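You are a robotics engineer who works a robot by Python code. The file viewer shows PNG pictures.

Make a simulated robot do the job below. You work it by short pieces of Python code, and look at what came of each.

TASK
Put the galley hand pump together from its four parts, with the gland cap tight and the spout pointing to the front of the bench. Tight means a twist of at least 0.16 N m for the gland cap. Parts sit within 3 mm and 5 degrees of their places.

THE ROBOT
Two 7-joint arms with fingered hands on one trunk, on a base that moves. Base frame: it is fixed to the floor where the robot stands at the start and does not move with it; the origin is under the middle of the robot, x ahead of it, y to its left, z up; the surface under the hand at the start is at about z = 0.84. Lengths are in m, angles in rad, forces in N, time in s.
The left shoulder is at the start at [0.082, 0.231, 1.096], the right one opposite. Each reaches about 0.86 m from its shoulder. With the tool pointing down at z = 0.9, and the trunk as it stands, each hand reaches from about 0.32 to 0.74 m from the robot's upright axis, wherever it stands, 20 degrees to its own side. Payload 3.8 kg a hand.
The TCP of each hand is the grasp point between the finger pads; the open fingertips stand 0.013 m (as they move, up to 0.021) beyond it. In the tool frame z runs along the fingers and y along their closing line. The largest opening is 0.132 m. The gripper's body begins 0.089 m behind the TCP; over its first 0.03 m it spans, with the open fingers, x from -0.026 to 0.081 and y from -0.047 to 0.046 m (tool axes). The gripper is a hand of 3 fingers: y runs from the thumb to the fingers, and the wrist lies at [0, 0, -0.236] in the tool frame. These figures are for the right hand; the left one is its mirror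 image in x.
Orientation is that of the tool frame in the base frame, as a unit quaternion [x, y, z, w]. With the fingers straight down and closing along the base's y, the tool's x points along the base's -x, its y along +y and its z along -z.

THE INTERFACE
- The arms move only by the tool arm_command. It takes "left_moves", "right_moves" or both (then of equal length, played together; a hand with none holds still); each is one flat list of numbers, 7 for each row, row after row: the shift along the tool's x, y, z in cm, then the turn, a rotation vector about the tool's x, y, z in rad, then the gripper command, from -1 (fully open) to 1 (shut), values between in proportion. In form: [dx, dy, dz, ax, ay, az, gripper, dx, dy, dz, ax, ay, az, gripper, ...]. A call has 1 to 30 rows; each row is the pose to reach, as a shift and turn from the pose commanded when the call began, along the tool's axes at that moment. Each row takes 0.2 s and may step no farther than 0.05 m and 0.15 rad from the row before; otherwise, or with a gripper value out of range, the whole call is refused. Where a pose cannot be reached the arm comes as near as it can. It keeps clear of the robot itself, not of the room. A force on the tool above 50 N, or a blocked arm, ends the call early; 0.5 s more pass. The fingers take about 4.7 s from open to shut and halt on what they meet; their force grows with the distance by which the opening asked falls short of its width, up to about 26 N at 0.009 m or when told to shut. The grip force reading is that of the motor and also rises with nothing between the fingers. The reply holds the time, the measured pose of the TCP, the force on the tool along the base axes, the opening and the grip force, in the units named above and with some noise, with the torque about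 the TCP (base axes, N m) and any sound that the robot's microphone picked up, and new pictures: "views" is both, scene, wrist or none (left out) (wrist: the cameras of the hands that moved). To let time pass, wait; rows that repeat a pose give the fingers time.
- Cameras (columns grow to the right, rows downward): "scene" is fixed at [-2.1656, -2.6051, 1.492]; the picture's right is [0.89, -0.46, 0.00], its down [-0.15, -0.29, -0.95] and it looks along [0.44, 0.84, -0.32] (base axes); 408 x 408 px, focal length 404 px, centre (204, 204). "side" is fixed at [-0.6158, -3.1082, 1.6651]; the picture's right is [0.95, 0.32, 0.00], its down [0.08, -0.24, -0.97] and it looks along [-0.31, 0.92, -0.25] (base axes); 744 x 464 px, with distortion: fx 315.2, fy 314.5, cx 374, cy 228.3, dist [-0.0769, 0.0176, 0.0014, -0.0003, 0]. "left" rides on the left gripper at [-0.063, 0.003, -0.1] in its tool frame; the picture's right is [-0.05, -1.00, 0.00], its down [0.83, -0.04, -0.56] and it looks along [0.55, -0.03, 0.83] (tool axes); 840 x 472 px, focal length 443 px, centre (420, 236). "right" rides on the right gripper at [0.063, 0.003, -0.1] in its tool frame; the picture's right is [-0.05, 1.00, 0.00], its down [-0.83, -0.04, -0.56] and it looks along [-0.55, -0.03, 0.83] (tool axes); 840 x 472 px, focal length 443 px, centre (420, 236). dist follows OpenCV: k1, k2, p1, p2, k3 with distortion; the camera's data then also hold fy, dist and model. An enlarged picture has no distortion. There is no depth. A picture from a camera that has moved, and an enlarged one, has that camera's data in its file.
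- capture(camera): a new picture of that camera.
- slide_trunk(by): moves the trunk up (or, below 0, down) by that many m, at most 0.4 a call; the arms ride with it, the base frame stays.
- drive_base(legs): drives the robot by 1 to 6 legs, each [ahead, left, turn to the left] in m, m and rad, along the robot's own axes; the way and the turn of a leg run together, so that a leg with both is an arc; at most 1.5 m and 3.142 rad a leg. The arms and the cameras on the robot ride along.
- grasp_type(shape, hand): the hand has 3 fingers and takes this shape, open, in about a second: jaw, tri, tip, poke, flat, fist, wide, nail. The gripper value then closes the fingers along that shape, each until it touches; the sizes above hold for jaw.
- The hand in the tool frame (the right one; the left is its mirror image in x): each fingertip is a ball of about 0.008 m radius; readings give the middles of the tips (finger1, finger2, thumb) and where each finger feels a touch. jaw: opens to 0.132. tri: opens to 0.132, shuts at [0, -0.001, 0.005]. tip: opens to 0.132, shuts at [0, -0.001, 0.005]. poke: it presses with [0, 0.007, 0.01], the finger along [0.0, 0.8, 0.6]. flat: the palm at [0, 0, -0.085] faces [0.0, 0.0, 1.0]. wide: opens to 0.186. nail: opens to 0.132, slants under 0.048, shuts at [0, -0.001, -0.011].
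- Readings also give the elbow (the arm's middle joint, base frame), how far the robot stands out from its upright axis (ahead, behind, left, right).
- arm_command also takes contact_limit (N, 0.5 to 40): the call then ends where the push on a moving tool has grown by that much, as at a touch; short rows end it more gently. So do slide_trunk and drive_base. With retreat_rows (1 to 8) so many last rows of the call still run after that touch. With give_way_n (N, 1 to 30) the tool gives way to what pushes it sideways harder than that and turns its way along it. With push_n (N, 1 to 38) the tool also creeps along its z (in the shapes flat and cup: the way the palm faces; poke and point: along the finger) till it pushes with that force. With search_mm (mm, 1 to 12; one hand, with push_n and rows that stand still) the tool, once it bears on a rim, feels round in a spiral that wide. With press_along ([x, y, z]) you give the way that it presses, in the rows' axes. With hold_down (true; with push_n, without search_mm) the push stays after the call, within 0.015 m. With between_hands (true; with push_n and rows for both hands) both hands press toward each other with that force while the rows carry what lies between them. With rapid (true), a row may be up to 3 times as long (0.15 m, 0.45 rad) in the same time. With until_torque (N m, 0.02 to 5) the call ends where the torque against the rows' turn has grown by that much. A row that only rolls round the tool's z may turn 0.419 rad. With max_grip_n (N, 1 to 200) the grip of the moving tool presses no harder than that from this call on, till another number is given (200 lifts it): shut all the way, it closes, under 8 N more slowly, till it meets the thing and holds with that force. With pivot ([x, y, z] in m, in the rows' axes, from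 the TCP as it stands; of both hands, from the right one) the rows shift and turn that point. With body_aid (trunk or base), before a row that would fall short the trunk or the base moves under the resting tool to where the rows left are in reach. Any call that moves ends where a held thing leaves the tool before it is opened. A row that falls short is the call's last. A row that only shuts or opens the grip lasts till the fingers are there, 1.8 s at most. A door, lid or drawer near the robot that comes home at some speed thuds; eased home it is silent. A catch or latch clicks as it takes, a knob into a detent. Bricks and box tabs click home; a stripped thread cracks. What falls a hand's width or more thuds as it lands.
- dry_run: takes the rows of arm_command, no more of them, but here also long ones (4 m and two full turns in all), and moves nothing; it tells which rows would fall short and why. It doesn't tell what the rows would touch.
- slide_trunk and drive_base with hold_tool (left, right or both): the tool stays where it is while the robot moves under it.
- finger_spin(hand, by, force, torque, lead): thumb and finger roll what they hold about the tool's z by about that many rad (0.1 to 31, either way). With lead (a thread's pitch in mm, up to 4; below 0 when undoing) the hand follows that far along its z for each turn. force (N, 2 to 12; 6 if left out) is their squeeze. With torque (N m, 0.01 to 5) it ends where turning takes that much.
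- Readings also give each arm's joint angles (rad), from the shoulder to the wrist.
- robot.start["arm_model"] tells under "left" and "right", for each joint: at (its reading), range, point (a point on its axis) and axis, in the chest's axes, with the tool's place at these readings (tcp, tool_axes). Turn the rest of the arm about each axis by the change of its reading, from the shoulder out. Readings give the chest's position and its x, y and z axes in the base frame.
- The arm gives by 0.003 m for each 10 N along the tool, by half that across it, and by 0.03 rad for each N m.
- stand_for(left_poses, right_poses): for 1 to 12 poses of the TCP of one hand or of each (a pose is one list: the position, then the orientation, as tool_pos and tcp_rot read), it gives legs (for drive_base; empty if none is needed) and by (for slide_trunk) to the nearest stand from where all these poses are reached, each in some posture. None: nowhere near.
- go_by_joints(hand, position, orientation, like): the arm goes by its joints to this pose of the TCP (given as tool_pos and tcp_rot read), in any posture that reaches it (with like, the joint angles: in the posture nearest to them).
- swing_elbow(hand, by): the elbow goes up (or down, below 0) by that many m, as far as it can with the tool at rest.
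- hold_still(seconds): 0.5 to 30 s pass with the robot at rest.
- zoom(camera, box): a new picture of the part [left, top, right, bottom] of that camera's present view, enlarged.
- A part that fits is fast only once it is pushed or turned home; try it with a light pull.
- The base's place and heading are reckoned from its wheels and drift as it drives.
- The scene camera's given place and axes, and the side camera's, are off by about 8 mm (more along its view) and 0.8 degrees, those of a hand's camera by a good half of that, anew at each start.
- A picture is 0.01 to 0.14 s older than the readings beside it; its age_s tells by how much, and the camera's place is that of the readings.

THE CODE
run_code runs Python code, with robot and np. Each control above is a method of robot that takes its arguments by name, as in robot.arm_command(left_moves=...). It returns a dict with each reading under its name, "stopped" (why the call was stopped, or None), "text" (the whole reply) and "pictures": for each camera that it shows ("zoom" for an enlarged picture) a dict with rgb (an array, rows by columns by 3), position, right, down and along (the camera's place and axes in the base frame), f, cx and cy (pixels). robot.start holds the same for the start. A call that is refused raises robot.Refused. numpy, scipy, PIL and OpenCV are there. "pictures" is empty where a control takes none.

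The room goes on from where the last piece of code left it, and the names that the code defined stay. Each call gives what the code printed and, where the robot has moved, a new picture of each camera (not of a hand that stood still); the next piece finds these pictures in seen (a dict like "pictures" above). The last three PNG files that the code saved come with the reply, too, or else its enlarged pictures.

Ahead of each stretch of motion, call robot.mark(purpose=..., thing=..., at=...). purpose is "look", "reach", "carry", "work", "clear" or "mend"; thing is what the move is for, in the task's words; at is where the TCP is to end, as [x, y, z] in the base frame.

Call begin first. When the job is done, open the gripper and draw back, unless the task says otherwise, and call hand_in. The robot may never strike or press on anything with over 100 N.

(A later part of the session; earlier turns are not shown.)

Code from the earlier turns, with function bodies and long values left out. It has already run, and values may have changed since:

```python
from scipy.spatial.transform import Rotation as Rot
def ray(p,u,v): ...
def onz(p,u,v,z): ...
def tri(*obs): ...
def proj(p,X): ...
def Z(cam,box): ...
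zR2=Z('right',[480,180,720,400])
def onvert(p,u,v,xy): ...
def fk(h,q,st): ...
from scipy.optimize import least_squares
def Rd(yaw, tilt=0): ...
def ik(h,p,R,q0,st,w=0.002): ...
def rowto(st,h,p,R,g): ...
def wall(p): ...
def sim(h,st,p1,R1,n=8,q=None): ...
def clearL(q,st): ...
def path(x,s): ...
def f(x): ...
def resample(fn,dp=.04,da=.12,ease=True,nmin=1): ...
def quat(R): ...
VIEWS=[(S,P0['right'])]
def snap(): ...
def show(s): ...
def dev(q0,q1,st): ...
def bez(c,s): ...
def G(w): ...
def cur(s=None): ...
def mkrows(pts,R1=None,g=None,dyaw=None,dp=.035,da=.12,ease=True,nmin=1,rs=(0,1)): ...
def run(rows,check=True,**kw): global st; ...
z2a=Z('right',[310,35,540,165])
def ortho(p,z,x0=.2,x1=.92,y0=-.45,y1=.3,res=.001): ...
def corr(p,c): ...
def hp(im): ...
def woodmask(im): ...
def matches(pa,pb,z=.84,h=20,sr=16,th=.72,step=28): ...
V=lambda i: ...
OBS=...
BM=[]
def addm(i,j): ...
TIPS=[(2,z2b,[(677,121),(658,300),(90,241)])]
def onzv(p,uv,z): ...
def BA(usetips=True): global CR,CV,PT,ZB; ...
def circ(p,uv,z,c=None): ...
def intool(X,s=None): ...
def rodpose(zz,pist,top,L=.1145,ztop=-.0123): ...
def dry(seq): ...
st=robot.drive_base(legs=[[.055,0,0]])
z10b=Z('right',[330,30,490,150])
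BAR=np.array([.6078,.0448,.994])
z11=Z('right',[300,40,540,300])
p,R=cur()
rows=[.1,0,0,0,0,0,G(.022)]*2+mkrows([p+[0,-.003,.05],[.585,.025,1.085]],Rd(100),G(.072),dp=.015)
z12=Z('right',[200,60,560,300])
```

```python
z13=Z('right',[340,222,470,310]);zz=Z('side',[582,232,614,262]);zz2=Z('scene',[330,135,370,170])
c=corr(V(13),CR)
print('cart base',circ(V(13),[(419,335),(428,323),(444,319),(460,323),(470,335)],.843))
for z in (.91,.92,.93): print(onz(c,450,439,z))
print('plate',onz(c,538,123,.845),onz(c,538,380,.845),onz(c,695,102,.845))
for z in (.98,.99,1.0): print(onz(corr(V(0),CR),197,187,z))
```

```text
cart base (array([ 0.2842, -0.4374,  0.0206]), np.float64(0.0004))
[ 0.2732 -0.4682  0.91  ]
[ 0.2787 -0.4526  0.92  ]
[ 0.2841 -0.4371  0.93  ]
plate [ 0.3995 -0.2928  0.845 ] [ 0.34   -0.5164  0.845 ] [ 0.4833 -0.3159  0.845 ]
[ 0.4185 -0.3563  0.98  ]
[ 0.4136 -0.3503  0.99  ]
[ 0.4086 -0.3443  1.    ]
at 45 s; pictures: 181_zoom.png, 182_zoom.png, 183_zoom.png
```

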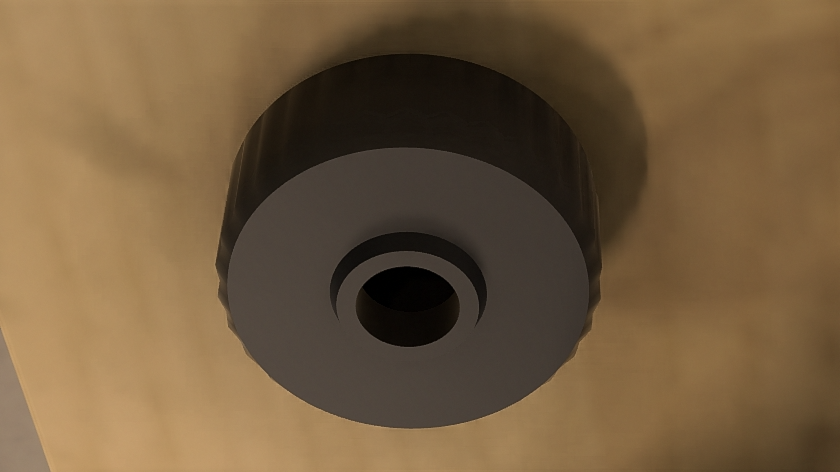

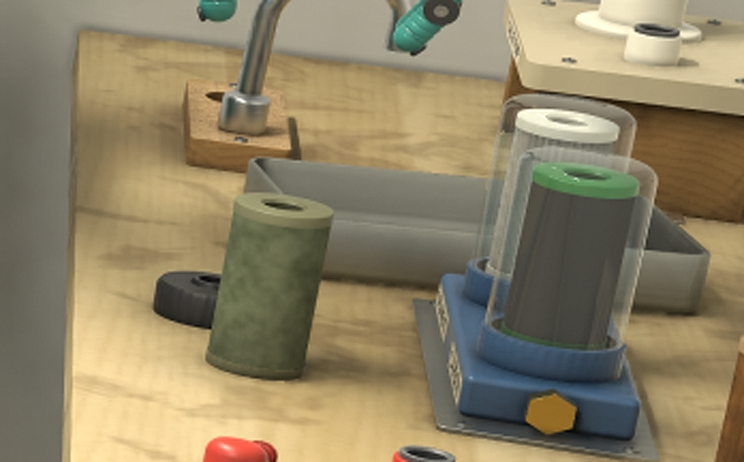

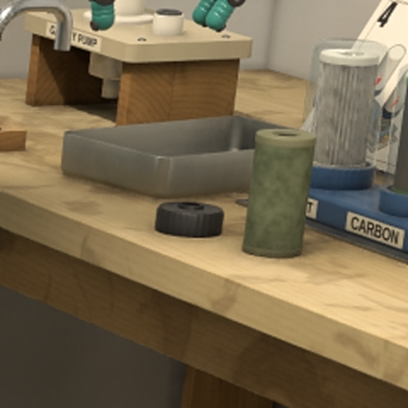

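```python
print('base',circ(z13,[(236,160),(262,113),(320,71),(412,53),(500,72),(560,115),(588,163)],.843))
for z in (.859,.861,.863): print(z,circ(z13,[(228,285),(270,197),(408,147),(545,197),(589,285),(550,377),(410,428),(270,378)],z))
for z in (.863,.865): print(z,circ(z13,[(356,306),(408,266),(459,306),(408,347)],z))
for z in (.93,.94,.95,.96): print(onz(corr(V(0),CR),197,187,z),onz(corr(V(0),CR),49,160,z))
for z in (.87,.88): print('carbon base',circ(V(13),[(566,350),(575,330),(600,321),(570,378)],z))
```

```text
base (array([ 0.2868, -0.3533,  0.0239]), np.float64(0.0001))
0.859 (array([ 0.2859, -0.3552,  0.0228]), np.float64(0.0002))
0.861 (array([ 0.2867, -0.3538,  0.0226]), np.float64(0.0002))
0.863 (array([ 0.2874, -0.3523,  0.0225]), np.float64(0.0002))
0.863 (array([ 0.2864, -0.3542,  0.0065]), np.float64(0.0001))
0.865 (array([ 0.2872, -0.3527,  0.0064]), np.float64(0.0001))
[ 0.4431 -0.3864  0.93  ] [ 0.4094 -0.5084  0.93  ]
[ 0.4381 -0.3804  0.94  ] [ 0.4054 -0.499   0.94  ]
[ 0.4332 -0.3744  0.95  ] [ 0.4014 -0.4896  0.95  ]
[ 0.4283 -0.3684  0.96  ] [ 0.3974 -0.4802  0.96  ]
carbon base (array([ 0.4038, -0.4757,  0.0394]), np.float64(0.0029))
carbon base (array([ 0.4024, -0.4625,  0.0376]), np.float64(0.0027))
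at 45 s; pictures: none, as the robot has not moved
```

```python
CAP=np.array([.2868,-.3534,.843])
Rg=Rd(256)
def lean(R,deg,az):  # wrist leans toward azimuth az
    a=np.radians(az);return Rot.from_rotvec(np.radians(deg)*np.array([-np.sin(a),np.cos(a),0])).as_matrix()@R
pg=CAP+[0,0,.0158]-.0007*Rg[:,1]
for dg in (0,2,4,6):
    rows=mkrows([[.325,-.325,.94],pg+[0,0,.026]],lean(Rg,dg,-20),G(.072),dp=.025)
    d=robot.dry_run(right_moves=rows+[float(a) for a in rowto(st,'right',pg,Rg,0)])['text'].split('\n')[0];print(dg,d)
    if 'every' in d: break
assert 'every' in d
robot.mark(purpose='reach',thing='gland cap',at=list(map(float,pg)))
run(rows);print(snap());z14=Z('right',[260,90,580,270])
```

```text
0 every row is in reach
t 47.1 stopped None
right_tool_pos: [0.2868, -0.35, 0.886]
right_tcp_rot: [0.789, 0.615, -0.002, -0.002]
right_ft_force: [0.8, 0.7, 0.0]
right_moment: [0.0, -0.03, 0.0]
right_width: 0.0716
right_gripper_force: 0.2
right_shape: jaw
right_fingertips: [[0.0118, 0.0441, 0.0046], [-0.011, 0.0433, 0.0052], [0.0009, -0.0446, 0.0041]]
right_joint angles: [0.379, 1.838, -0.62, 2.501, -1.714, 1.129, -1.937]
right_elbow: [0.1118, -0.5555, 1.2523]
right joints allow a turn about the tool's z of: [4.887, -1.047]
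robot x, y, heading: [0.054, -0.0011, 0.001]
chest position: [0.0402, 0.001, 1.1813]
14
at 47 s; pictures: scene, right, side, 188_zoom.png
```

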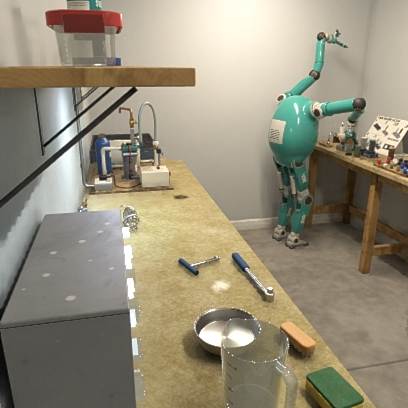

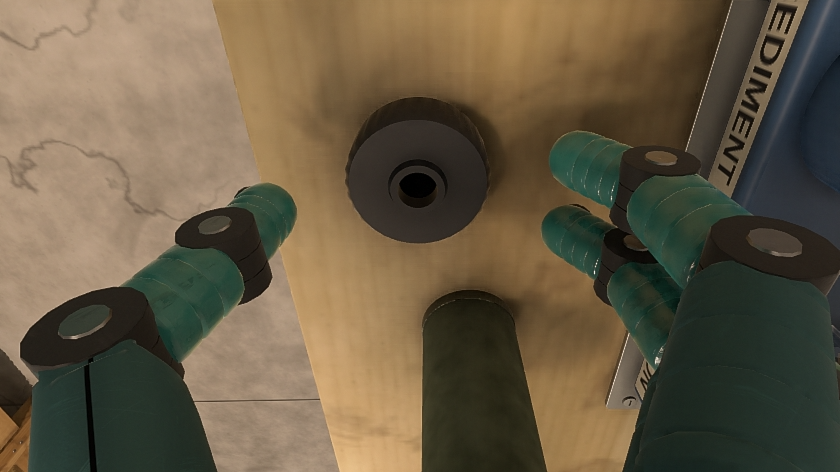

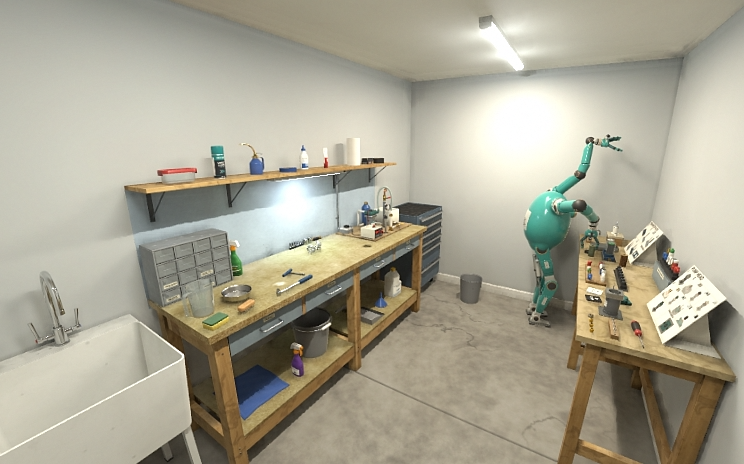

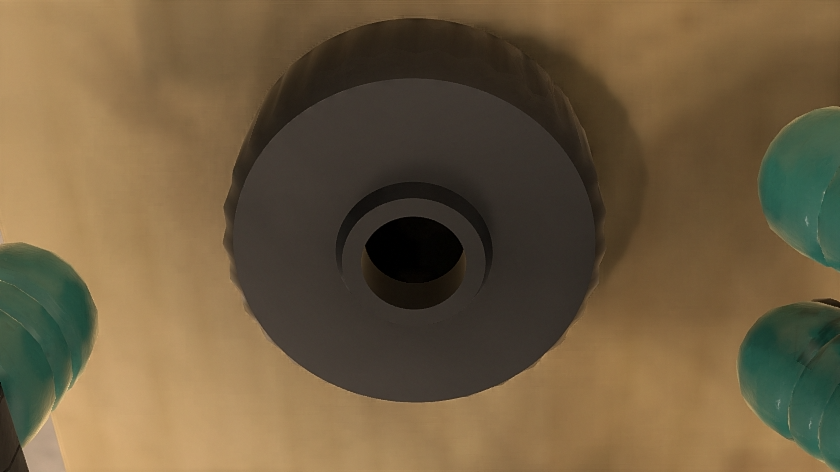

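```python
e14=[(234,240),(280,132),(413,78),(548,132),(595,242),(550,348),(415,402),(280,348)]
e13=[(228,285),(270,197),(408,147),(545,197),(589,285),(550,377),(410,428),(270,378)]
for z in (.857,.859,.861,.863): print(z,circ(z14,e14,z),circ(z13,e13,z))
print(tri((corr(z14,CR),414,263),(corr(z13,CR),408,306)))
print(dry([(pg,Rg),(pg+[0,0,.02],Rg),([.32,-.32,.93],Rg),([.36,-.24,.985],Rg),([.46,-.1,1.06],Rg),([.606,.043,1.09],Rg),([.606,.043,1.0],Rg)]))
print(dry([(pg,Rg),(pg+[0.005,0,.015],Rg),([.33,-.30,.91],Rg),([.38,-.22,.96],Rg),([.48,-.1,1.05],Rg),([.606,.043,1.09],Rd(300)),([.606,.043,1.0],Rd(300))]))
```

```text
0.857 (array([ 0.2849, -0.3564,  0.023 ]), np.float64(0.0001)) (array([ 0.2852, -0.3567,  0.023 ]), np.float64(0.0002))
0.859 (array([ 0.2852, -0.3554,  0.0227]), np.float64(0.0001)) (array([ 0.2859, -0.3552,  0.0228]), np.float64(0.0002))
0.861 (array([ 0.2856, -0.3544,  0.0223]), np.float64(0.0001)) (array([ 0.2867, -0.3538,  0.0226]), np.float64(0.0002))
0.863 (array([ 0.2859, -0.3534,  0.022 ]), np.float64(0.0001)) (array([ 0.2874, -0.3523,  0.0225]), np.float64(0.0002))
(array([ 0.2851, -0.3565,  0.8595]), [0.0002, 0.0002])
every row is in reach
every row is in reach
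at 47 s; pictures: scene, side
```

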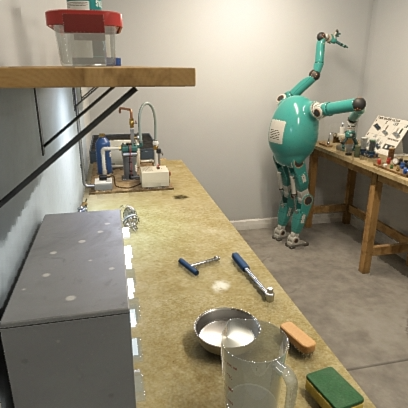

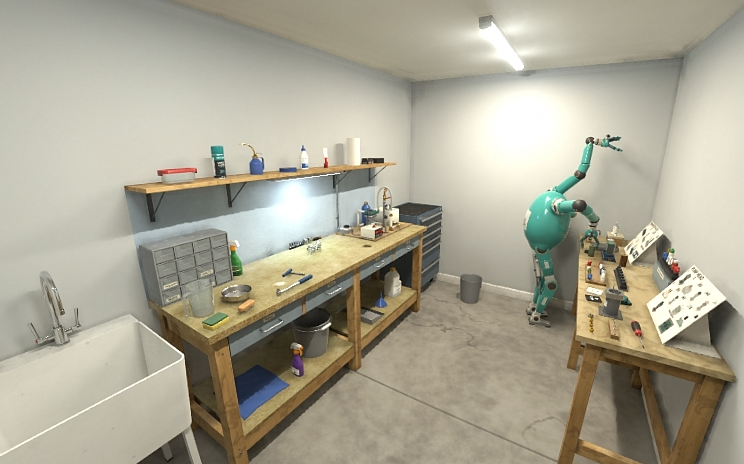

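```python
pg=np.array([.285,-.3564,.8545])-.0007*Rg[:,1]
robot.mark(purpose='reach',thing='gland cap',at=list(map(float,pg)))
run(mkrows([pg+[0,.001,.0005]],Rg,G(.06),dp=.008),contact_limit=4.0)
print(pg,intool([.285,-.3564,.857]));z15=Z('right',[260,120,580,320])
```

```text
t 49.3 stopped stopped in row 5 (right hand): the force on the tool changed by as much as was asked; the commanded pose now lies on the row's line, as far along as the tool got
right_tool_pos: [0.2842, -0.3562, 0.8544]
right_tcp_rot: [0.788, 0.616, 0.0, 0.002]
right_ft_force: [0.4, -0.6, 1.2]
right_moment: [0.0, 0.0, 0.04]
right_width: 0.0598
right_gripper_force: 0.1
right_shape: jaw
right_fingertips: [[0.0123, 0.0375, 0.0057], [-0.0115, 0.0377, 0.0052], [-0.0001, -0.0386, 0.004]]
right_touch: [[0.0131, 0.039, 0.014], -, -]
right_joint angles: [0.328, 1.768, -0.667, 2.478, -1.847, 1.121, -1.913]
right_elbow: [0.114, -0.5596, 1.2268]
right joints allow a turn about the tool's z of: [5.061, -1.047]
robot x, y, heading: [0.054, -0.0011, 0.001]
chest position: [0.0403, 0.001, 1.1812]
stopped in row 5 (right hand): the force on the tool changed by as much as was asked; the commanded pose now lies on the row's line, as far along as the tool got
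[ 0.2843 -0.3562  0.8545] [-0.      0.0008 -0.0026]
at 49 s; pictures: scene, right, side, 195_zoom.png
```

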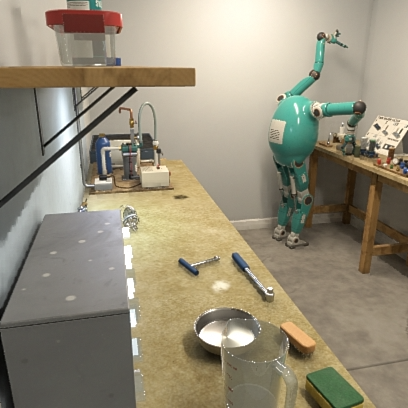

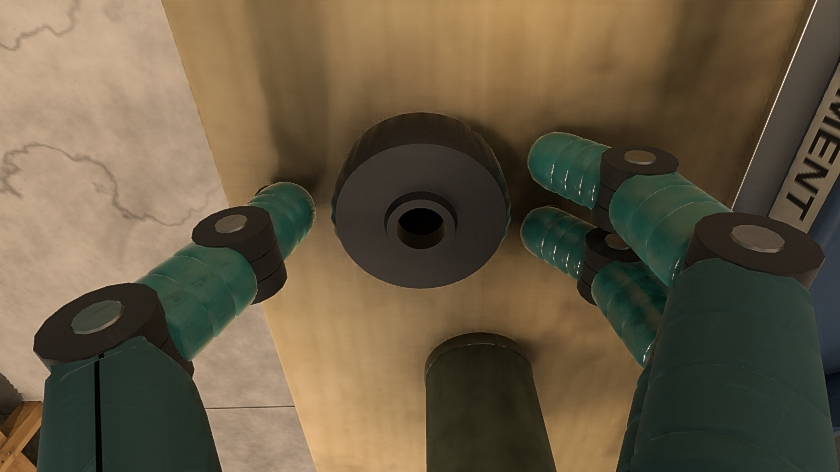

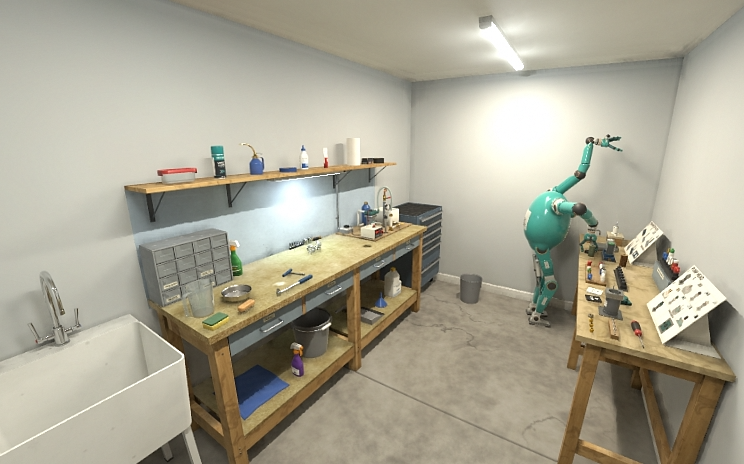

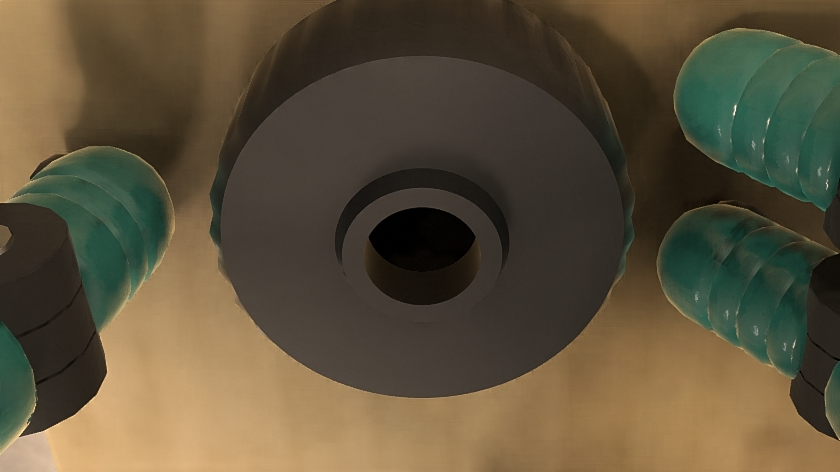

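```python
e15=[(221,228),(275,112),(420,56),(568,112),(624,230),(570,345),(424,397),(275,343)]
for z in (.857,.858,.859): 
    c=circ(z15,e15,z);print(z,c,intool(np.r_[c[0][:2],z]))
run([0,0,-.12,0,0,0,G(.06)]+[0,0,-.12,0,0,0,1]*4,check=False,max_grip_n=20)
z16=Z('right',[260,100,580,320])
```

```text
0.857 (array([ 0.284 , -0.3587,  0.0234]), np.float64(0.0002)) [-0.0025  0.0004 -0.0026]
0.858 (array([ 0.2841, -0.3581,  0.0232]), np.float64(0.0002)) [-0.0018  0.0004 -0.0036]
0.859 (array([ 0.2843, -0.3575,  0.0229]), np.float64(0.0002)) [-0.0012  0.0004 -0.0046]
t 51.1 stopped None
right_tool_pos: [0.2845, -0.3557, 0.8547]
right_tcp_rot: [0.788, 0.616, 0.0, 0.001]
right_ft_force: [-0.6, 0.3, -0.3]
right_mean force: [0.03, -0.12, -0.09]
right_moment: [0.01, 0.0, 0.02]
right_width: 0.0409
right_gripper_force: 20.3
right_shape: jaw
right_fingertips: [[0.012, 0.0296, 0.0053], [-0.0124, 0.0285, 0.0049], [-0.0003, -0.0287, 0.0043]]
right_touch: [[0.0103, 0.0227, 0.0052], [-0.0092, 0.0241, 0.0054], [0.0006, -0.0232, 0.0038]]
right_joint angles: [0.326, 1.777, -0.665, 2.478, -1.841, 1.115, -1.916]
right_elbow: [0.1121, -0.5576, 1.2316]
right joints allow a turn about the tool's z of: [5.061, -1.047]
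robot x, y, heading: [0.054, -0.0011, 0.001]
chest position: [0.0404, 0.001, 1.1813]
at 51 s; pictures: scene, right, side, 198_zoom.png
```

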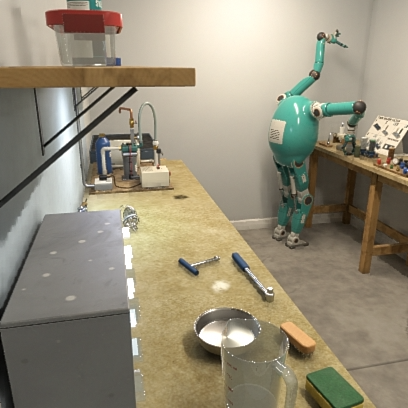

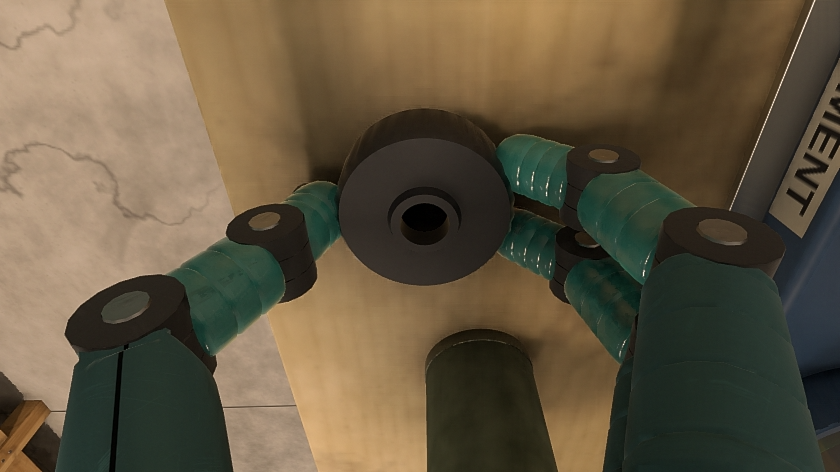

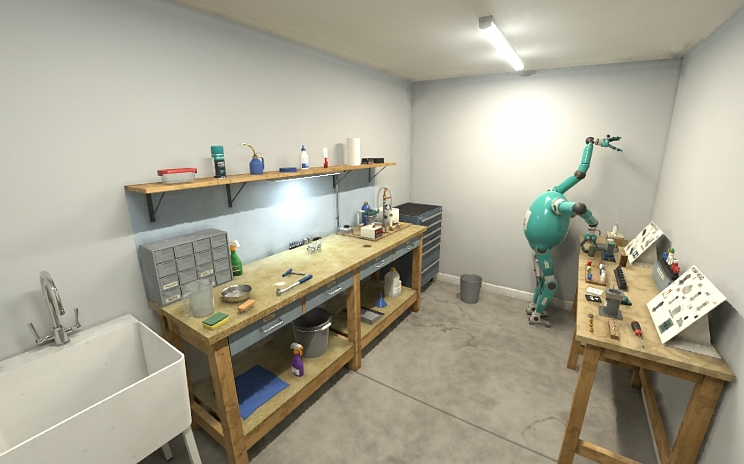

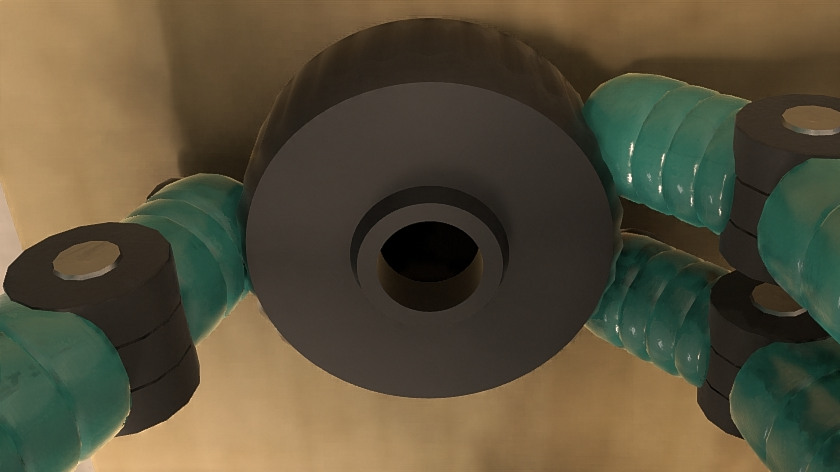

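```python
e16=[(246,244),(298,133),(431,82),(565,133),(616,244),(568,348),(433,398),(297,350)]
for z in (.858,.859,.86): 
    c=circ(z16,e16,z);print(z,c,intool(np.r_[c[0][:2],z]))
T3=np.array(st['right_fingertips'])[:,:2];print(least_squares(lambda a:np.linalg.norm(T3-a[:2],axis=1)-a[2],[0,0,.03]).x)
Rb=Rd(292);ROD=np.array([.606,.042,1.04])
p,R=cur()
tp=ROD+[0,0,.04]-.036*Rb[:,0]
pts=[p+[0.005,0,.075],[.385,-.24,1.0],[.5,-.09,1.10],tp]
print(np.array([bez([p]+pts,s) for s in np.linspace(0,1,11)]))
robot.mark(purpose='carry',thing='gland cap',at=[.606,.043,.998])
run(mkrows(pts,Rb,1,dyaw=36,dp=.028,rs=(.25,1)));print(snap())
z17=Z('right',[240,0,600,300])
```

```text
0.858 (array([ 0.2869, -0.3565,  0.0231]), np.float64(0.0002)) [-0.0002  0.0026 -0.0033]
0.859 (array([ 0.2871, -0.3559,  0.0229]), np.float64(0.0002)) [ 0.0004  0.0026 -0.0043]
0.86 (array([ 0.2873, -0.3553,  0.0226]), np.float64(0.0002)) [ 0.0011  0.0026 -0.0053]
[0.001  0.0015 0.0302]
[[ 0.2845 -0.3557  0.8547]
 [ 0.2917 -0.3491  0.8845]
 [ 0.308  -0.3305  0.9144]
 [ 0.3322 -0.302   0.9444]
 [ 0.3626 -0.2656  0.9743]
 [ 0.3982 -0.2231  1.0033]
 [ 0.4379 -0.1767  1.0304]
 [ 0.4806 -0.1283  1.0539]
 [ 0.5255 -0.0799  1.0717]
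 [ 0.572  -0.0336  1.0814]
 [ 0.6195  0.0086  1.08  ]]
t 56.0 stopped None
right_tool_pos: [0.6169, 0.0106, 1.0847]
right_tcp_rot: [0.558, 0.83, 0.0, -0.002]
right_ft_force: [0.1, -0.9, -0.6]
right_moment: [0.02, -0.01, -0.01]
right_width: 0.0409
right_gripper_force: 20.0
right_shape: jaw
right_fingertips: [[0.0119, 0.0276, 0.0054], [-0.0124, 0.0285, 0.0049], [-0.0003, -0.0287, 0.0043]]
right_touch: [[0.01, 0.024, 0.0051], [-0.0091, 0.0241, 0.0053], [0.0004, -0.0227, 0.0043]]
right_joint angles: [1.899, 0.325, -1.201, 0.73, -1.496, 1.756, -2.712]
right_elbow: [0.3973, -0.1841, 1.2635]
right joints allow a turn about the tool's z of: [5.76, -0.175]
robot x, y, heading: [0.054, -0.0011, 0.001]
chest position: [0.0399, 0.0007, 1.1816]
15
at 56 s; pictures: scene, right, side, 203_zoom.png
```

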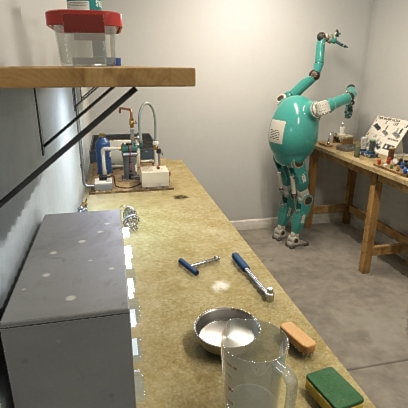

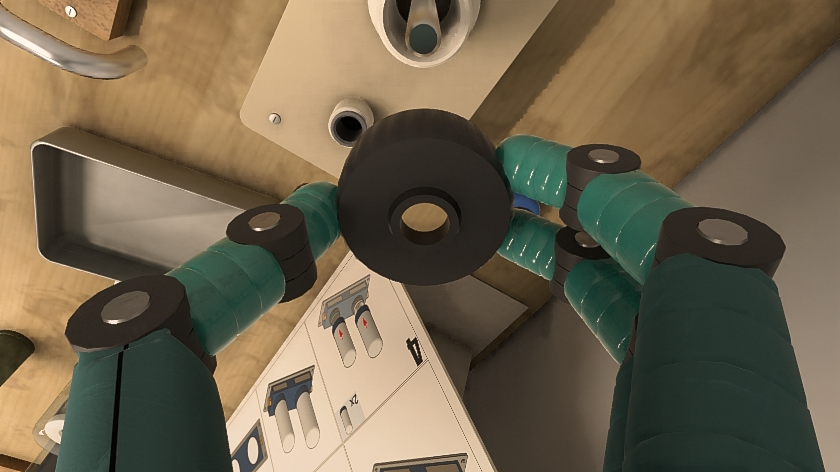

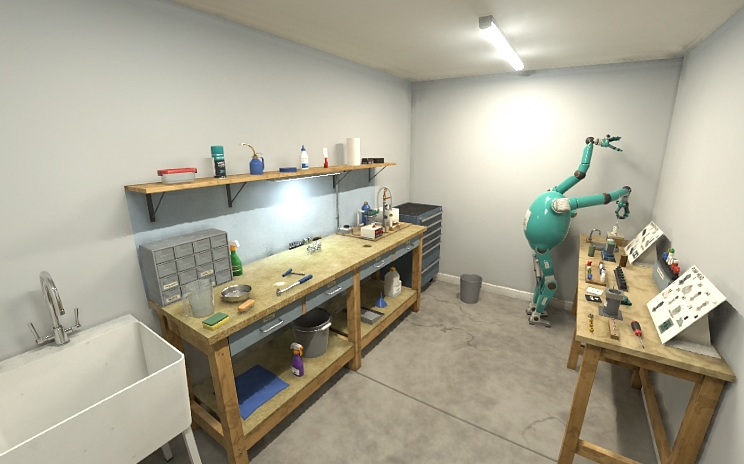

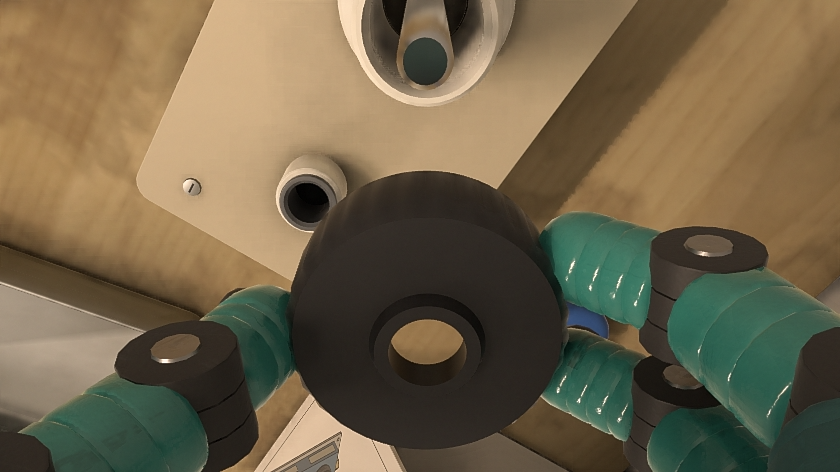

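```python
z17b=Z('right',[250,0,510,150])
print('rod',tri((corr(z17,CR),425,61),(corr(z12,CR),383,240)),onz(corr(z17,CR),425,61,1.04))
print('screw',onz(corr(z17,CR),192,187,.9255),PT['dscrew1'],'socket',onz(corr(z17,CR),308,201,.9439),PT['socket'])
print('rscrew',onz(corr(V(15),CR),71,11,.8626),PT['rscrewR'])
print('v11',onz(corr(V(11),CR),730,37,.8626),onz(corr(V(10),CR),644,7,.8626),PT['rscrewL'])
```

```text
rod (array([0.6078, 0.045 , 1.0326]), [0.0011, 0.0011]) [0.6085 0.0462 1.04  ]
screw [ 0.5441 -0.0447  0.9255] [ 0.5401 -0.0457  0.9254] socket [ 0.5889 -0.0282  0.9439] [ 0.5847 -0.0301  0.9439]
rscrew [ 0.3911 -0.0424  0.8626] [ 0.3867 -0.0442  0.8626]
v11 [0.4233 0.0853 0.8626] [0.4249 0.0857 0.8626] [0.4215 0.0864 0.8626]
at 56 s; pictures: 205_zoom.png
```

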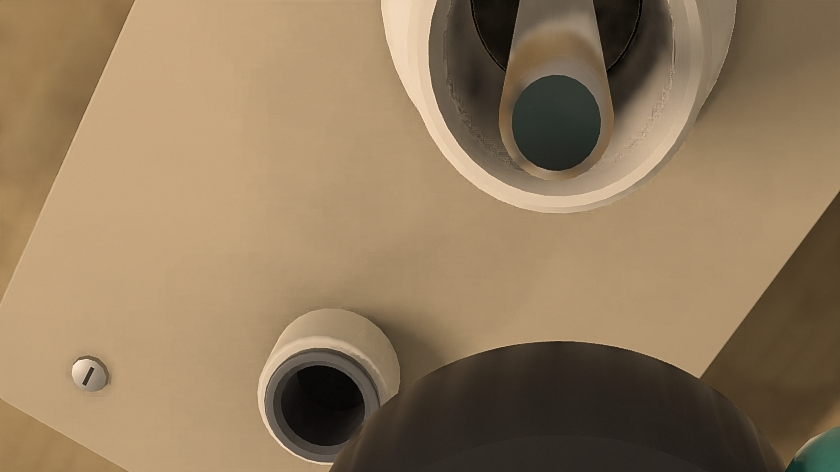

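```python
def shiftp(p,g):
    Rz=Rot.from_euler('z',g[2]).as_matrix();o=dict(p);c=np.array([.6,.04,0])
    o['position']=Rz@(p['position']-c)+c+[g[0],g[1],0]
    for k in('right','down','along'):o[k]=Rz@p[k]
    return o
GRP=lambda i:0 if (i=='L' or i<10) else 1
NG=2
def BA2():
    global CR,CV,PT,ZB,GO
    ids=sorted({o[0] for v in OBS.values() for o in v if o[0]!='L'}|{a for b in BM for a in b[:2] if a!='L'})
    names=list(OBS);n0=13+3*(NG-1);n1=n0+6*len(ids)
    def un(x):
        cv={i:x[:6]+x[n0+6*k:n0+6+6*k] for k,i in enumerate(ids)};cv['L']=x[6:12];return cv
    def f(x,rep=False):
        cv=un(x);go=np.r_[x[13:n0],0,0,0].reshape(-1,3)
        C=lambda i,p:shiftp(corr(p,cv[i]),go[GRP(i)])
        r=[x[:12]/np.tile([.004]*3+[.008]*3,2),[(x[12]-.8404)/.0008],x[13:n0]/.008,x[n0:n1]/np.tile([.0005]*3+[.0012]*3,len(ids))]
        for n,P in zip(names,x[n1:].reshape(-1,3)):
            e=[(proj(C(i,p),P)-[u,v])/1.2 for i,p,u,v in OBS[n]];r+=e
            if rep: print(n,P,np.abs(e).max().round(1))
        for i,j,a,b in BM:
            r.append((onzv(C(i,V(i)),a,x[12])-onzv(C(j,V(j)),b,x[12]))[:,:2].ravel()/.0005)
        for i,p,uv in TIPS:
            s=VIEWS[i][0];pp,RR=cur(s)
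            e=(proj(corr(p,x[:6]),pp+np.array(s['right_fingertips'])@RR.T)-uv)/p['f']*.12/.001;r.append(e.ravel())
            if rep: print('tips mm',e.round(1).tolist())
        return np.concatenate(r)
    x0=np.r_[np.zeros(12),.84,np.zeros(n1-13),np.concatenate([tri(*[o[1:] for o in OBS[n]])[0] for n in names])]
    s=least_squares(f,x0,loss='soft_l1',x_scale=.001,max_nfev=25);f(s.x,True)
    CR=s.x[:6];CV=un(s.x);PT=dict(zip(names,s.x[n1:].reshape(-1,3)));ZB=s.x[12];GO=s.x[13:n0]
    print('CR',CR,'z',ZB,'group',GO);print({i:((CV[i]-CR)*1000).round(1).tolist() for i in ids})
OBS['dscrew1'].append((15,z17b,89,375));OBS['socket'].append((15,z17b,323,406));OBS['rscrewR'].append((15,V(15),71,11))
OBS['dscrew2']+=[(10,z10b,616,342),(12,z12,493,238)];OBS['dscrew3']=[(10,z10b,180,369),(11,z11,272,285),(12,z12,263,156)]
OBS['rscrewL']+=[(10,V(10),644,7.5),(11,V(11),730.5,37.5)]
OBS['rod2']=[(12,z12,383,240),(15,z17b,556.5,123)]
OBS['caphole']=[(13,z13,408,306),(14,z14,414,263)]
for i,j in [(15,0),(15,1),(10,12),(10,11),(12,2),(10,9),(10,1)]: addm(i,j)
BA2()
print('rod face',circ(z2a,[(378,409),(422,367),(467,409),(423,451)],PT['rodtop'][2]))
for z in (1.03,1.035,1.04): print(z,circ(z17b,[(512,123),(556,75),(601,123),(557,171)],z),circ(z12,[(360,240),(383,219),(406,241),(383,262)],z))
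for z in (.99,.992): print(circ(z17b,[(429,60),(441,122),(490,178),(556,196),(620,178),(672,120),(689,45),(433,10),(685,5)],z))
```

```text
15 0 5
15 1 2
10 12 13
10 11 18
12 2 6
10 9 0
10 1 22
piston [0.4151 0.0554 0.8565] 2.7
rodtop [0.4153 0.0555 0.9717] 1.3
rscrewL [0.4237 0.0864 0.8607] 1.4
rscrewR [ 0.389  -0.0443  0.8603] 0.7
dscrew1 [ 0.5427 -0.0458  0.9241] 0.5
dscrew2 [0.5809 0.0988 0.9234] 1.1
socket [ 0.5881 -0.03    0.9418] 0.8
lab1 [ 0.532  -0.0116  0.9193] 0.7
lab2 [0.5543 0.0755 0.92  ] 1.1
bcorner [0.3937 0.2803 0.8418] 0.3
dscrew3 [0.6577 0.0786 0.9239] 1.1
rod2 [0.6076 0.0447 1.0353] 1.1
caphole [ 0.2838 -0.3578  0.857 ] 0.1
tips mm [[1.2, 0.1], [1.3, 0.5], [0.0, 0.3]]
CR [ 0.001   0.0026 -0.0033 -0.0031 -0.0066  0.0015] z 0.8414586818140681 group [0.0016 0.0001 0.0006]
{0: [0.0, -0.0, -0.1, -1.1, 0.3, -0.6], 1: [0.3, 0.3, -0.0, 0.4, 0.2, 0.7], 2: [-0.1, -0.1, 0.2, 0.1, -0.5, 0.4], 9: [0.0, -1.1, 0.1, 1.2, 0.5, 0.2], 10: [0.7, -0.5, -0.2, 0.6, 0.5, 0.8], 11: [-0.8, 0.6, -0.4, -0.7, -0.0, -0.9], 12: [-0.3, 0.5, -0.1, -1.0, -1.5, 0.2], 13: [-0.0, -0.1, 0.0, 0.3, -0.1, 0.0], 14: [0.1, 0.1, 0.0, -0.2, 0.0, 0.0], 15: [-0.4, -0.3, 0.4, 0.2, -0.2, -1.0]}
rod face (array([0.4137, 0.0558, 0.0045]), np.float64(0.0))
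1.03 (array([0.6086, 0.0438, 0.0047]), np.float64(0.0)) (array([0.6074, 0.0469, 0.0048]), np.float64(0.0001))
1.035 (array([0.6083, 0.0446, 0.0046]), np.float64(0.0)) (array([0.607 , 0.0443, 0.0047]), np.float64(0.0001))
1.04 (array([0.608 , 0.0454, 0.0044]), np.float64(0.0)) (array([0.6065, 0.0416, 0.0045]), np.float64(0.0001))
(array([0.6085, 0.0447, 0.017 ]), np.float64(0.0003))
(array([0.6084, 0.0449, 0.0168]), np.float64(0.0003))
at 56 s; pictures: none, as the robot has not moved
```

```python
def circ_tool(zz,uv,zt):
    p,R=cur();c=corr(zz,CR);t=dict(c);t['position']=R.T@(c['position']-p)
    for k in('right','down','along'):t[k]=R.T@c[k]
    return circ(t,uv,zt,np.zeros(6))
print(circ_tool(z17,[(388,353),(427,319),(467,353),(428,386)],-.007),circ_tool(z17,[(292,335),(332,257),(427,219),(522,257),(562,338),(527,413),(428,449),(330,413)],-.004))
CC=np.array([.0005,.002,0])
ROD=np.array([.6082,.0448,1.036])
tp=np.r_[ROD[:2],1.046]-Rb@CC
robot.mark(purpose='carry',thing='gland cap',at=[float(tp[0]),float(tp[1]),.998])
run(mkrows([tp+[0,0,.035],tp],Rb,1,dp=.012));print(snap());print(tp)
z18=Z('right',[240,20,600,300])
```

```text
(array([-0.0001,  0.0033,  0.0065]), np.float64(0.0)) (array([-0.0008,  0.0033,  0.0226]), np.float64(0.0004))
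t 57.6 stopped None
right_tool_pos: [0.6079, 0.0424, 1.041]
right_tcp_rot: [0.559, 0.829, 0.0, -0.001]
right_ft_force: [0.0, 0.1, 0.5]
right_moment: [0.01, 0.05, 0.0]
right_width: 0.0409
right_gripper_force: 19.8
right_shape: jaw
right_fingertips: [[0.0119, 0.0276, 0.0054], [-0.0124, 0.0285, 0.0049], [-0.0003, -0.0287, 0.0043]]
right_touch: [[0.009, 0.0236, 0.0045], [-0.0087, 0.0238, 0.0053], [0.0, -0.0225, 0.0039]]
right_joint angles: [1.854, 0.262, -1.222, 0.757, -1.515, 1.689, -2.642]
right_elbow: [0.398, -0.1659, 1.2443]
right joints allow a turn about the tool's z of: [5.585, -0.349]
robot x, y, heading: [0.054, -0.0011, 0.001]
chest position: [0.0399, 0.001, 1.1816]
16
[0.6065 0.0436 1.046 ]
at 58 s; pictures: scene, right, side, 209_zoom.png
```

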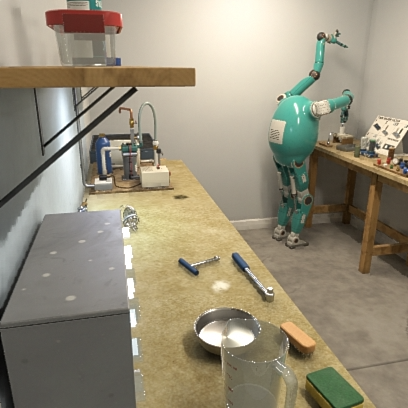

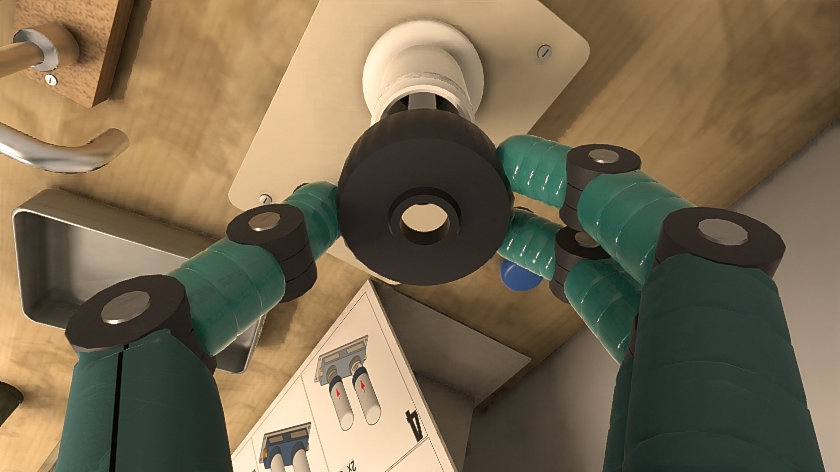

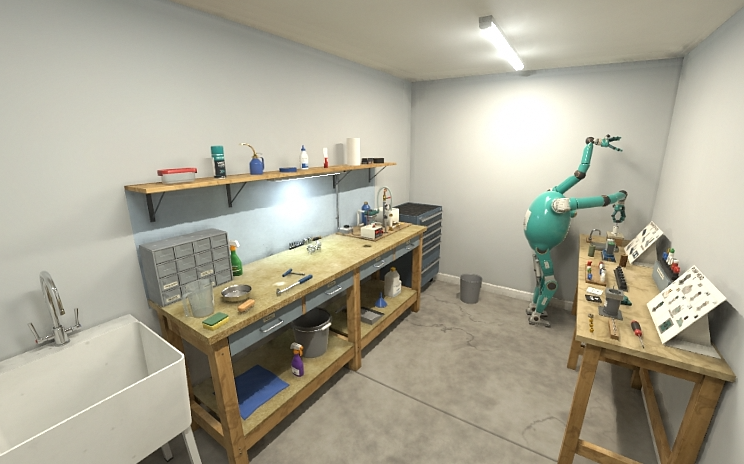

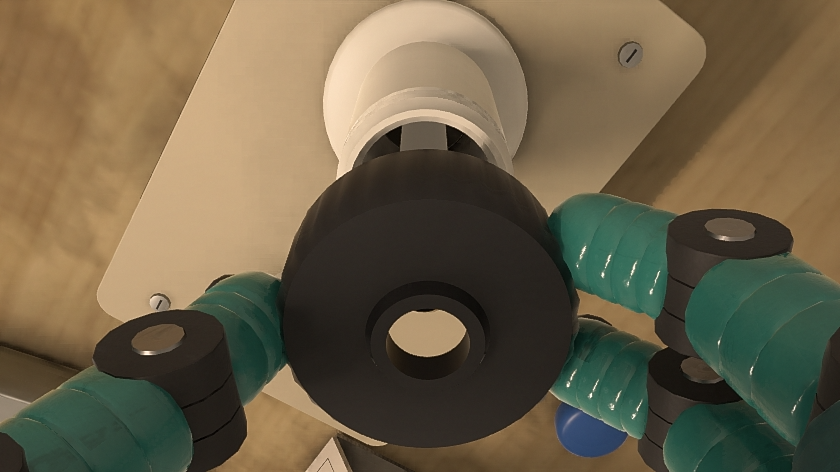

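```python
z18b=Z('right',[340,10,510,130]);z18c=Z('right',[385,180,465,255])
c=circ(z18,[(323,100),(345,35),(420,0),(500,35),(528,105),(520,145),(332,148)],.927);print(c,intool(np.r_[c[0][:2],1.036]))
print(onz(corr(z18,CR),630,54,.9239),onz(corr(z18,CR),160,303,.9241))
print(intool(onz(corr(z18,CR),424,313,1.0345)))
```

```text
(array([0.6081, 0.0448, 0.0295]), np.float64(0.0006)) [0.0022 0.0011 0.005 ]
[0.6576 0.0778 0.9239] [ 0.5437 -0.0454  0.9241]
[-0.0025  0.0008  0.0065]
at 58 s; pictures: 211_zoom.png, 212_zoom.png
```

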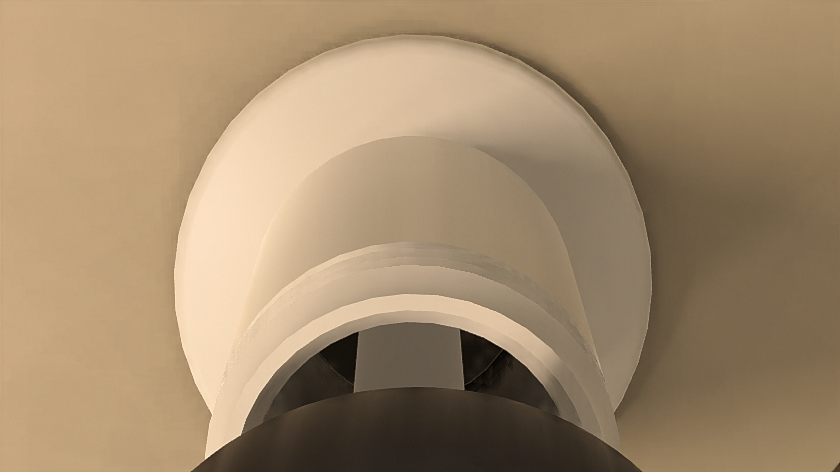

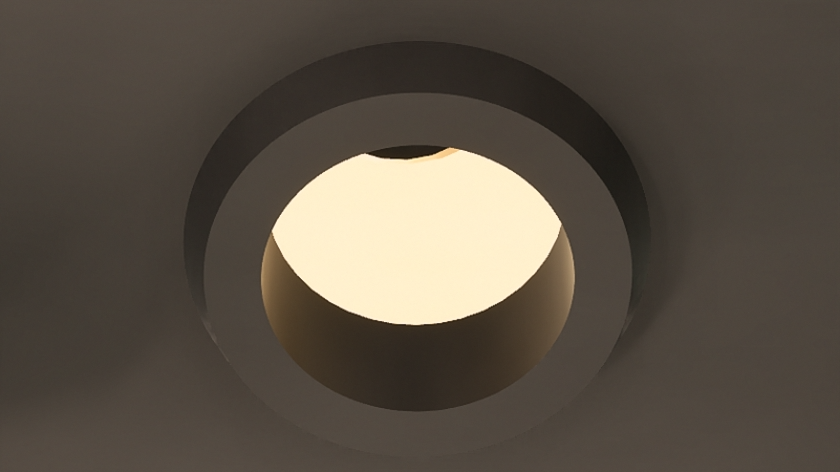

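```python
h=circ_tool(z18c,[(261,278),(418,145),(575,278),(418,411)],-.007);print(h)
for zt in (-.001,0,.001): print(zt,circ_tool(z18c,[(272,232),(320,295),(415,325),(510,295),(561,222)],zt))
e=intool(onz(corr(z18c,CR),400,160,1.036));print(e)
d=np.array([e[0]+.0045,e[1]])*.5+.5*np.array([.0022,.0011])-h[0][:2];print(d)
dx,dy=map(float,100*d)
rows=[dx,dy,0,0,0,0,1]*2
for dz in (.2,.4,.6,.9,1.3,1.8): rows+=[dx,dy,dz,0,0,0,1]
run(rows,contact_limit=3.0);print(snap())
z19=Z('right',[240,20,600,300])
```

```text
(array([-0.0005,  0.0015,  0.0066]), np.float64(0.0))
-0.001 (array([-0.0001,  0.0014,  0.0065]), np.float64(0.0))
0 (array([-0.0007,  0.0014,  0.0065]), np.float64(0.0))
0.001 (array([-0.0013,  0.0014,  0.0066]), np.float64(0.0))
[-0.0015  0.0007  0.005 ]
[ 0.0031 -0.0006]
t 59.6 stopped None
right_tool_pos: [0.6053, 0.0447, 1.0251]
right_tcp_rot: [0.559, 0.829, 0.0, -0.001]
right_ft_force: [0.6, 0.1, 0.6]
right_moment: [0.01, 0.04, 0.04]
right_width: 0.0409
right_gripper_force: 20.1
right_shape: jaw
right_fingertips: [[0.0119, 0.0276, 0.0054], [-0.0124, 0.0285, 0.0049], [-0.0003, -0.0287, 0.0043]]
right_touch: [[0.0102, 0.0234, 0.0047], [-0.0094, 0.024, 0.0047], [-0.0008, -0.023, 0.0046]]
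right_joint angles: [1.826, 0.264, -1.232, 0.791, -1.525, 1.663, -2.621]
right_elbow: [0.401, -0.1716, 1.2337]
right joints allow a turn about the tool's z of: [5.585, -0.349]
robot x, y, heading: [0.054, -0.0011, 0.001]
chest position: [0.04, 0.001, 1.1816]
17
at 60 s; pictures: scene, right, side, 216_zoom.png
```

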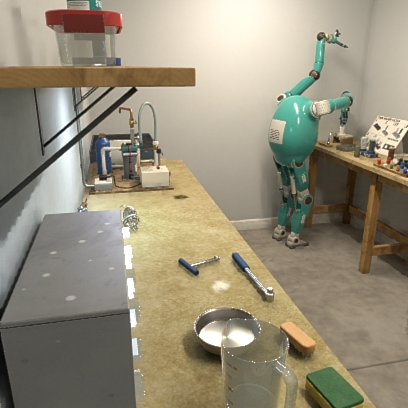

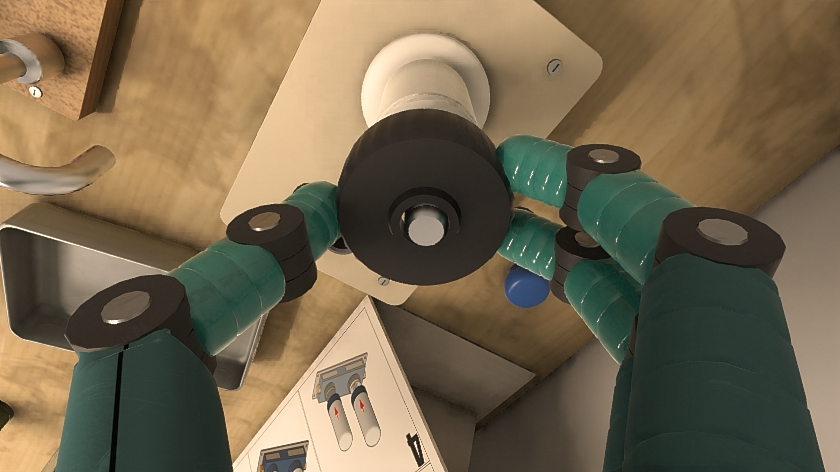

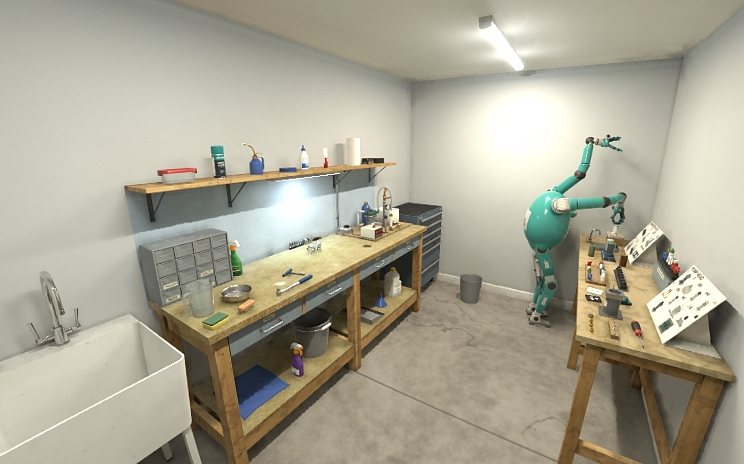

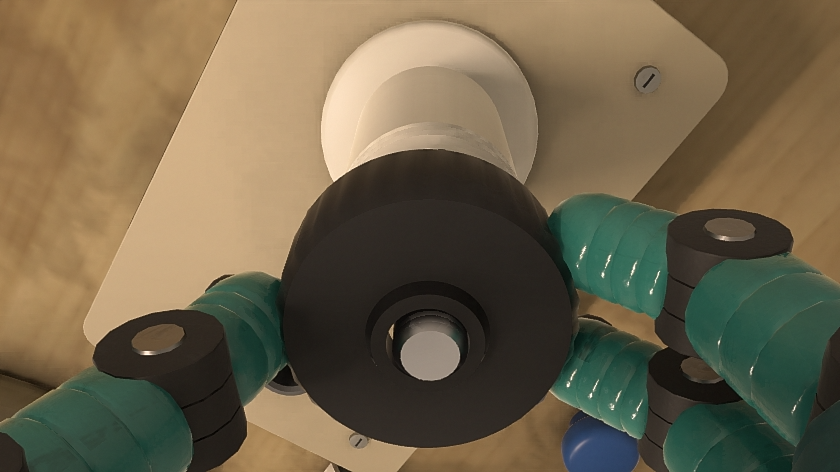

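```python
c=circ(z19,[(321,128),(345,57),(428,19),(510,55),(538,128),(528,175),(331,175)],.927);b=intool(np.r_[c[0][:2],1.0]);print(c,b)
print('knob',onz(corr(V(17),CR),527,287,.865),onz(corr(V(16),CR),522,270,.865),tri((corr(V(17),CR),527,287),(corr(zR2,CR),207,345)))
d=b[:2]-np.array([-.0002,.0015]);print(d)
dx,dy=map(float,100*d)
rows=[]
for dz in (.4,.8,1.2,1.5,1.7,1.9,2.1,2.3,2.5,2.7,2.9,3.1,3.3,3.5): rows+=[dx,dy,dz,0,0,0,1]
run(rows,contact_limit=4.0);print(snap())
z20=Z('right',[240,20,600,320]);zz=Z('side',[600,205,630,235])
```

```text
(array([0.6073, 0.0461, 0.0295]), np.float64(0.0003)) [0.0005 0.0024 0.0251]
knob [ 0.7363 -0.0827  0.865 ] [ 0.7364 -0.0825  0.865 ] (array([ 0.7393, -0.0867,  0.8585]), [0.0007, 0.0007])
[0.0007 0.0009]
t 62.2 stopped stopped in row 11 (right hand): the force on the tool changed by as much as was asked; the commanded pose now lies on the row's line, as far along as the tool got
right_tool_pos: [0.6072, 0.0457, 1.0009]
right_tcp_rot: [0.559, 0.829, 0.0, -0.001]
right_ft_force: [-1.5, -2.4, 1.0]
right_moment: [0.0, -0.01, -0.01]
right_width: 0.0406
right_gripper_force: 19.7
right_shape: jaw
right_fingertips: [[0.0119, 0.0276, 0.0054], [-0.0124, 0.0285, 0.0049], [-0.0003, -0.0287, 0.0043]]
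right_touch: [[0.0103, 0.0231, 0.0048], [-0.0097, 0.0228, 0.0043], [-0.001, -0.0231, 0.0036]]
right_joint angles: [1.792, 0.251, -1.25, 0.792, -1.541, 1.628, -2.621]
right_elbow: [0.3977, -0.1729, 1.2192]
right joints allow a turn about the tool's z of: [5.585, -0.349]
robot x, y, heading: [0.054, -0.0011, 0.001]
chest position: [0.0397, 0.0006, 1.1815]
stopped in row 11 (right hand): the force on the tool changed by as much as was asked; the commanded pose now lies on the row's line, as far along as the tool got
18
at 62 s; pictures: scene, right, side, 221_zoom.png, 222_zoom.png
```

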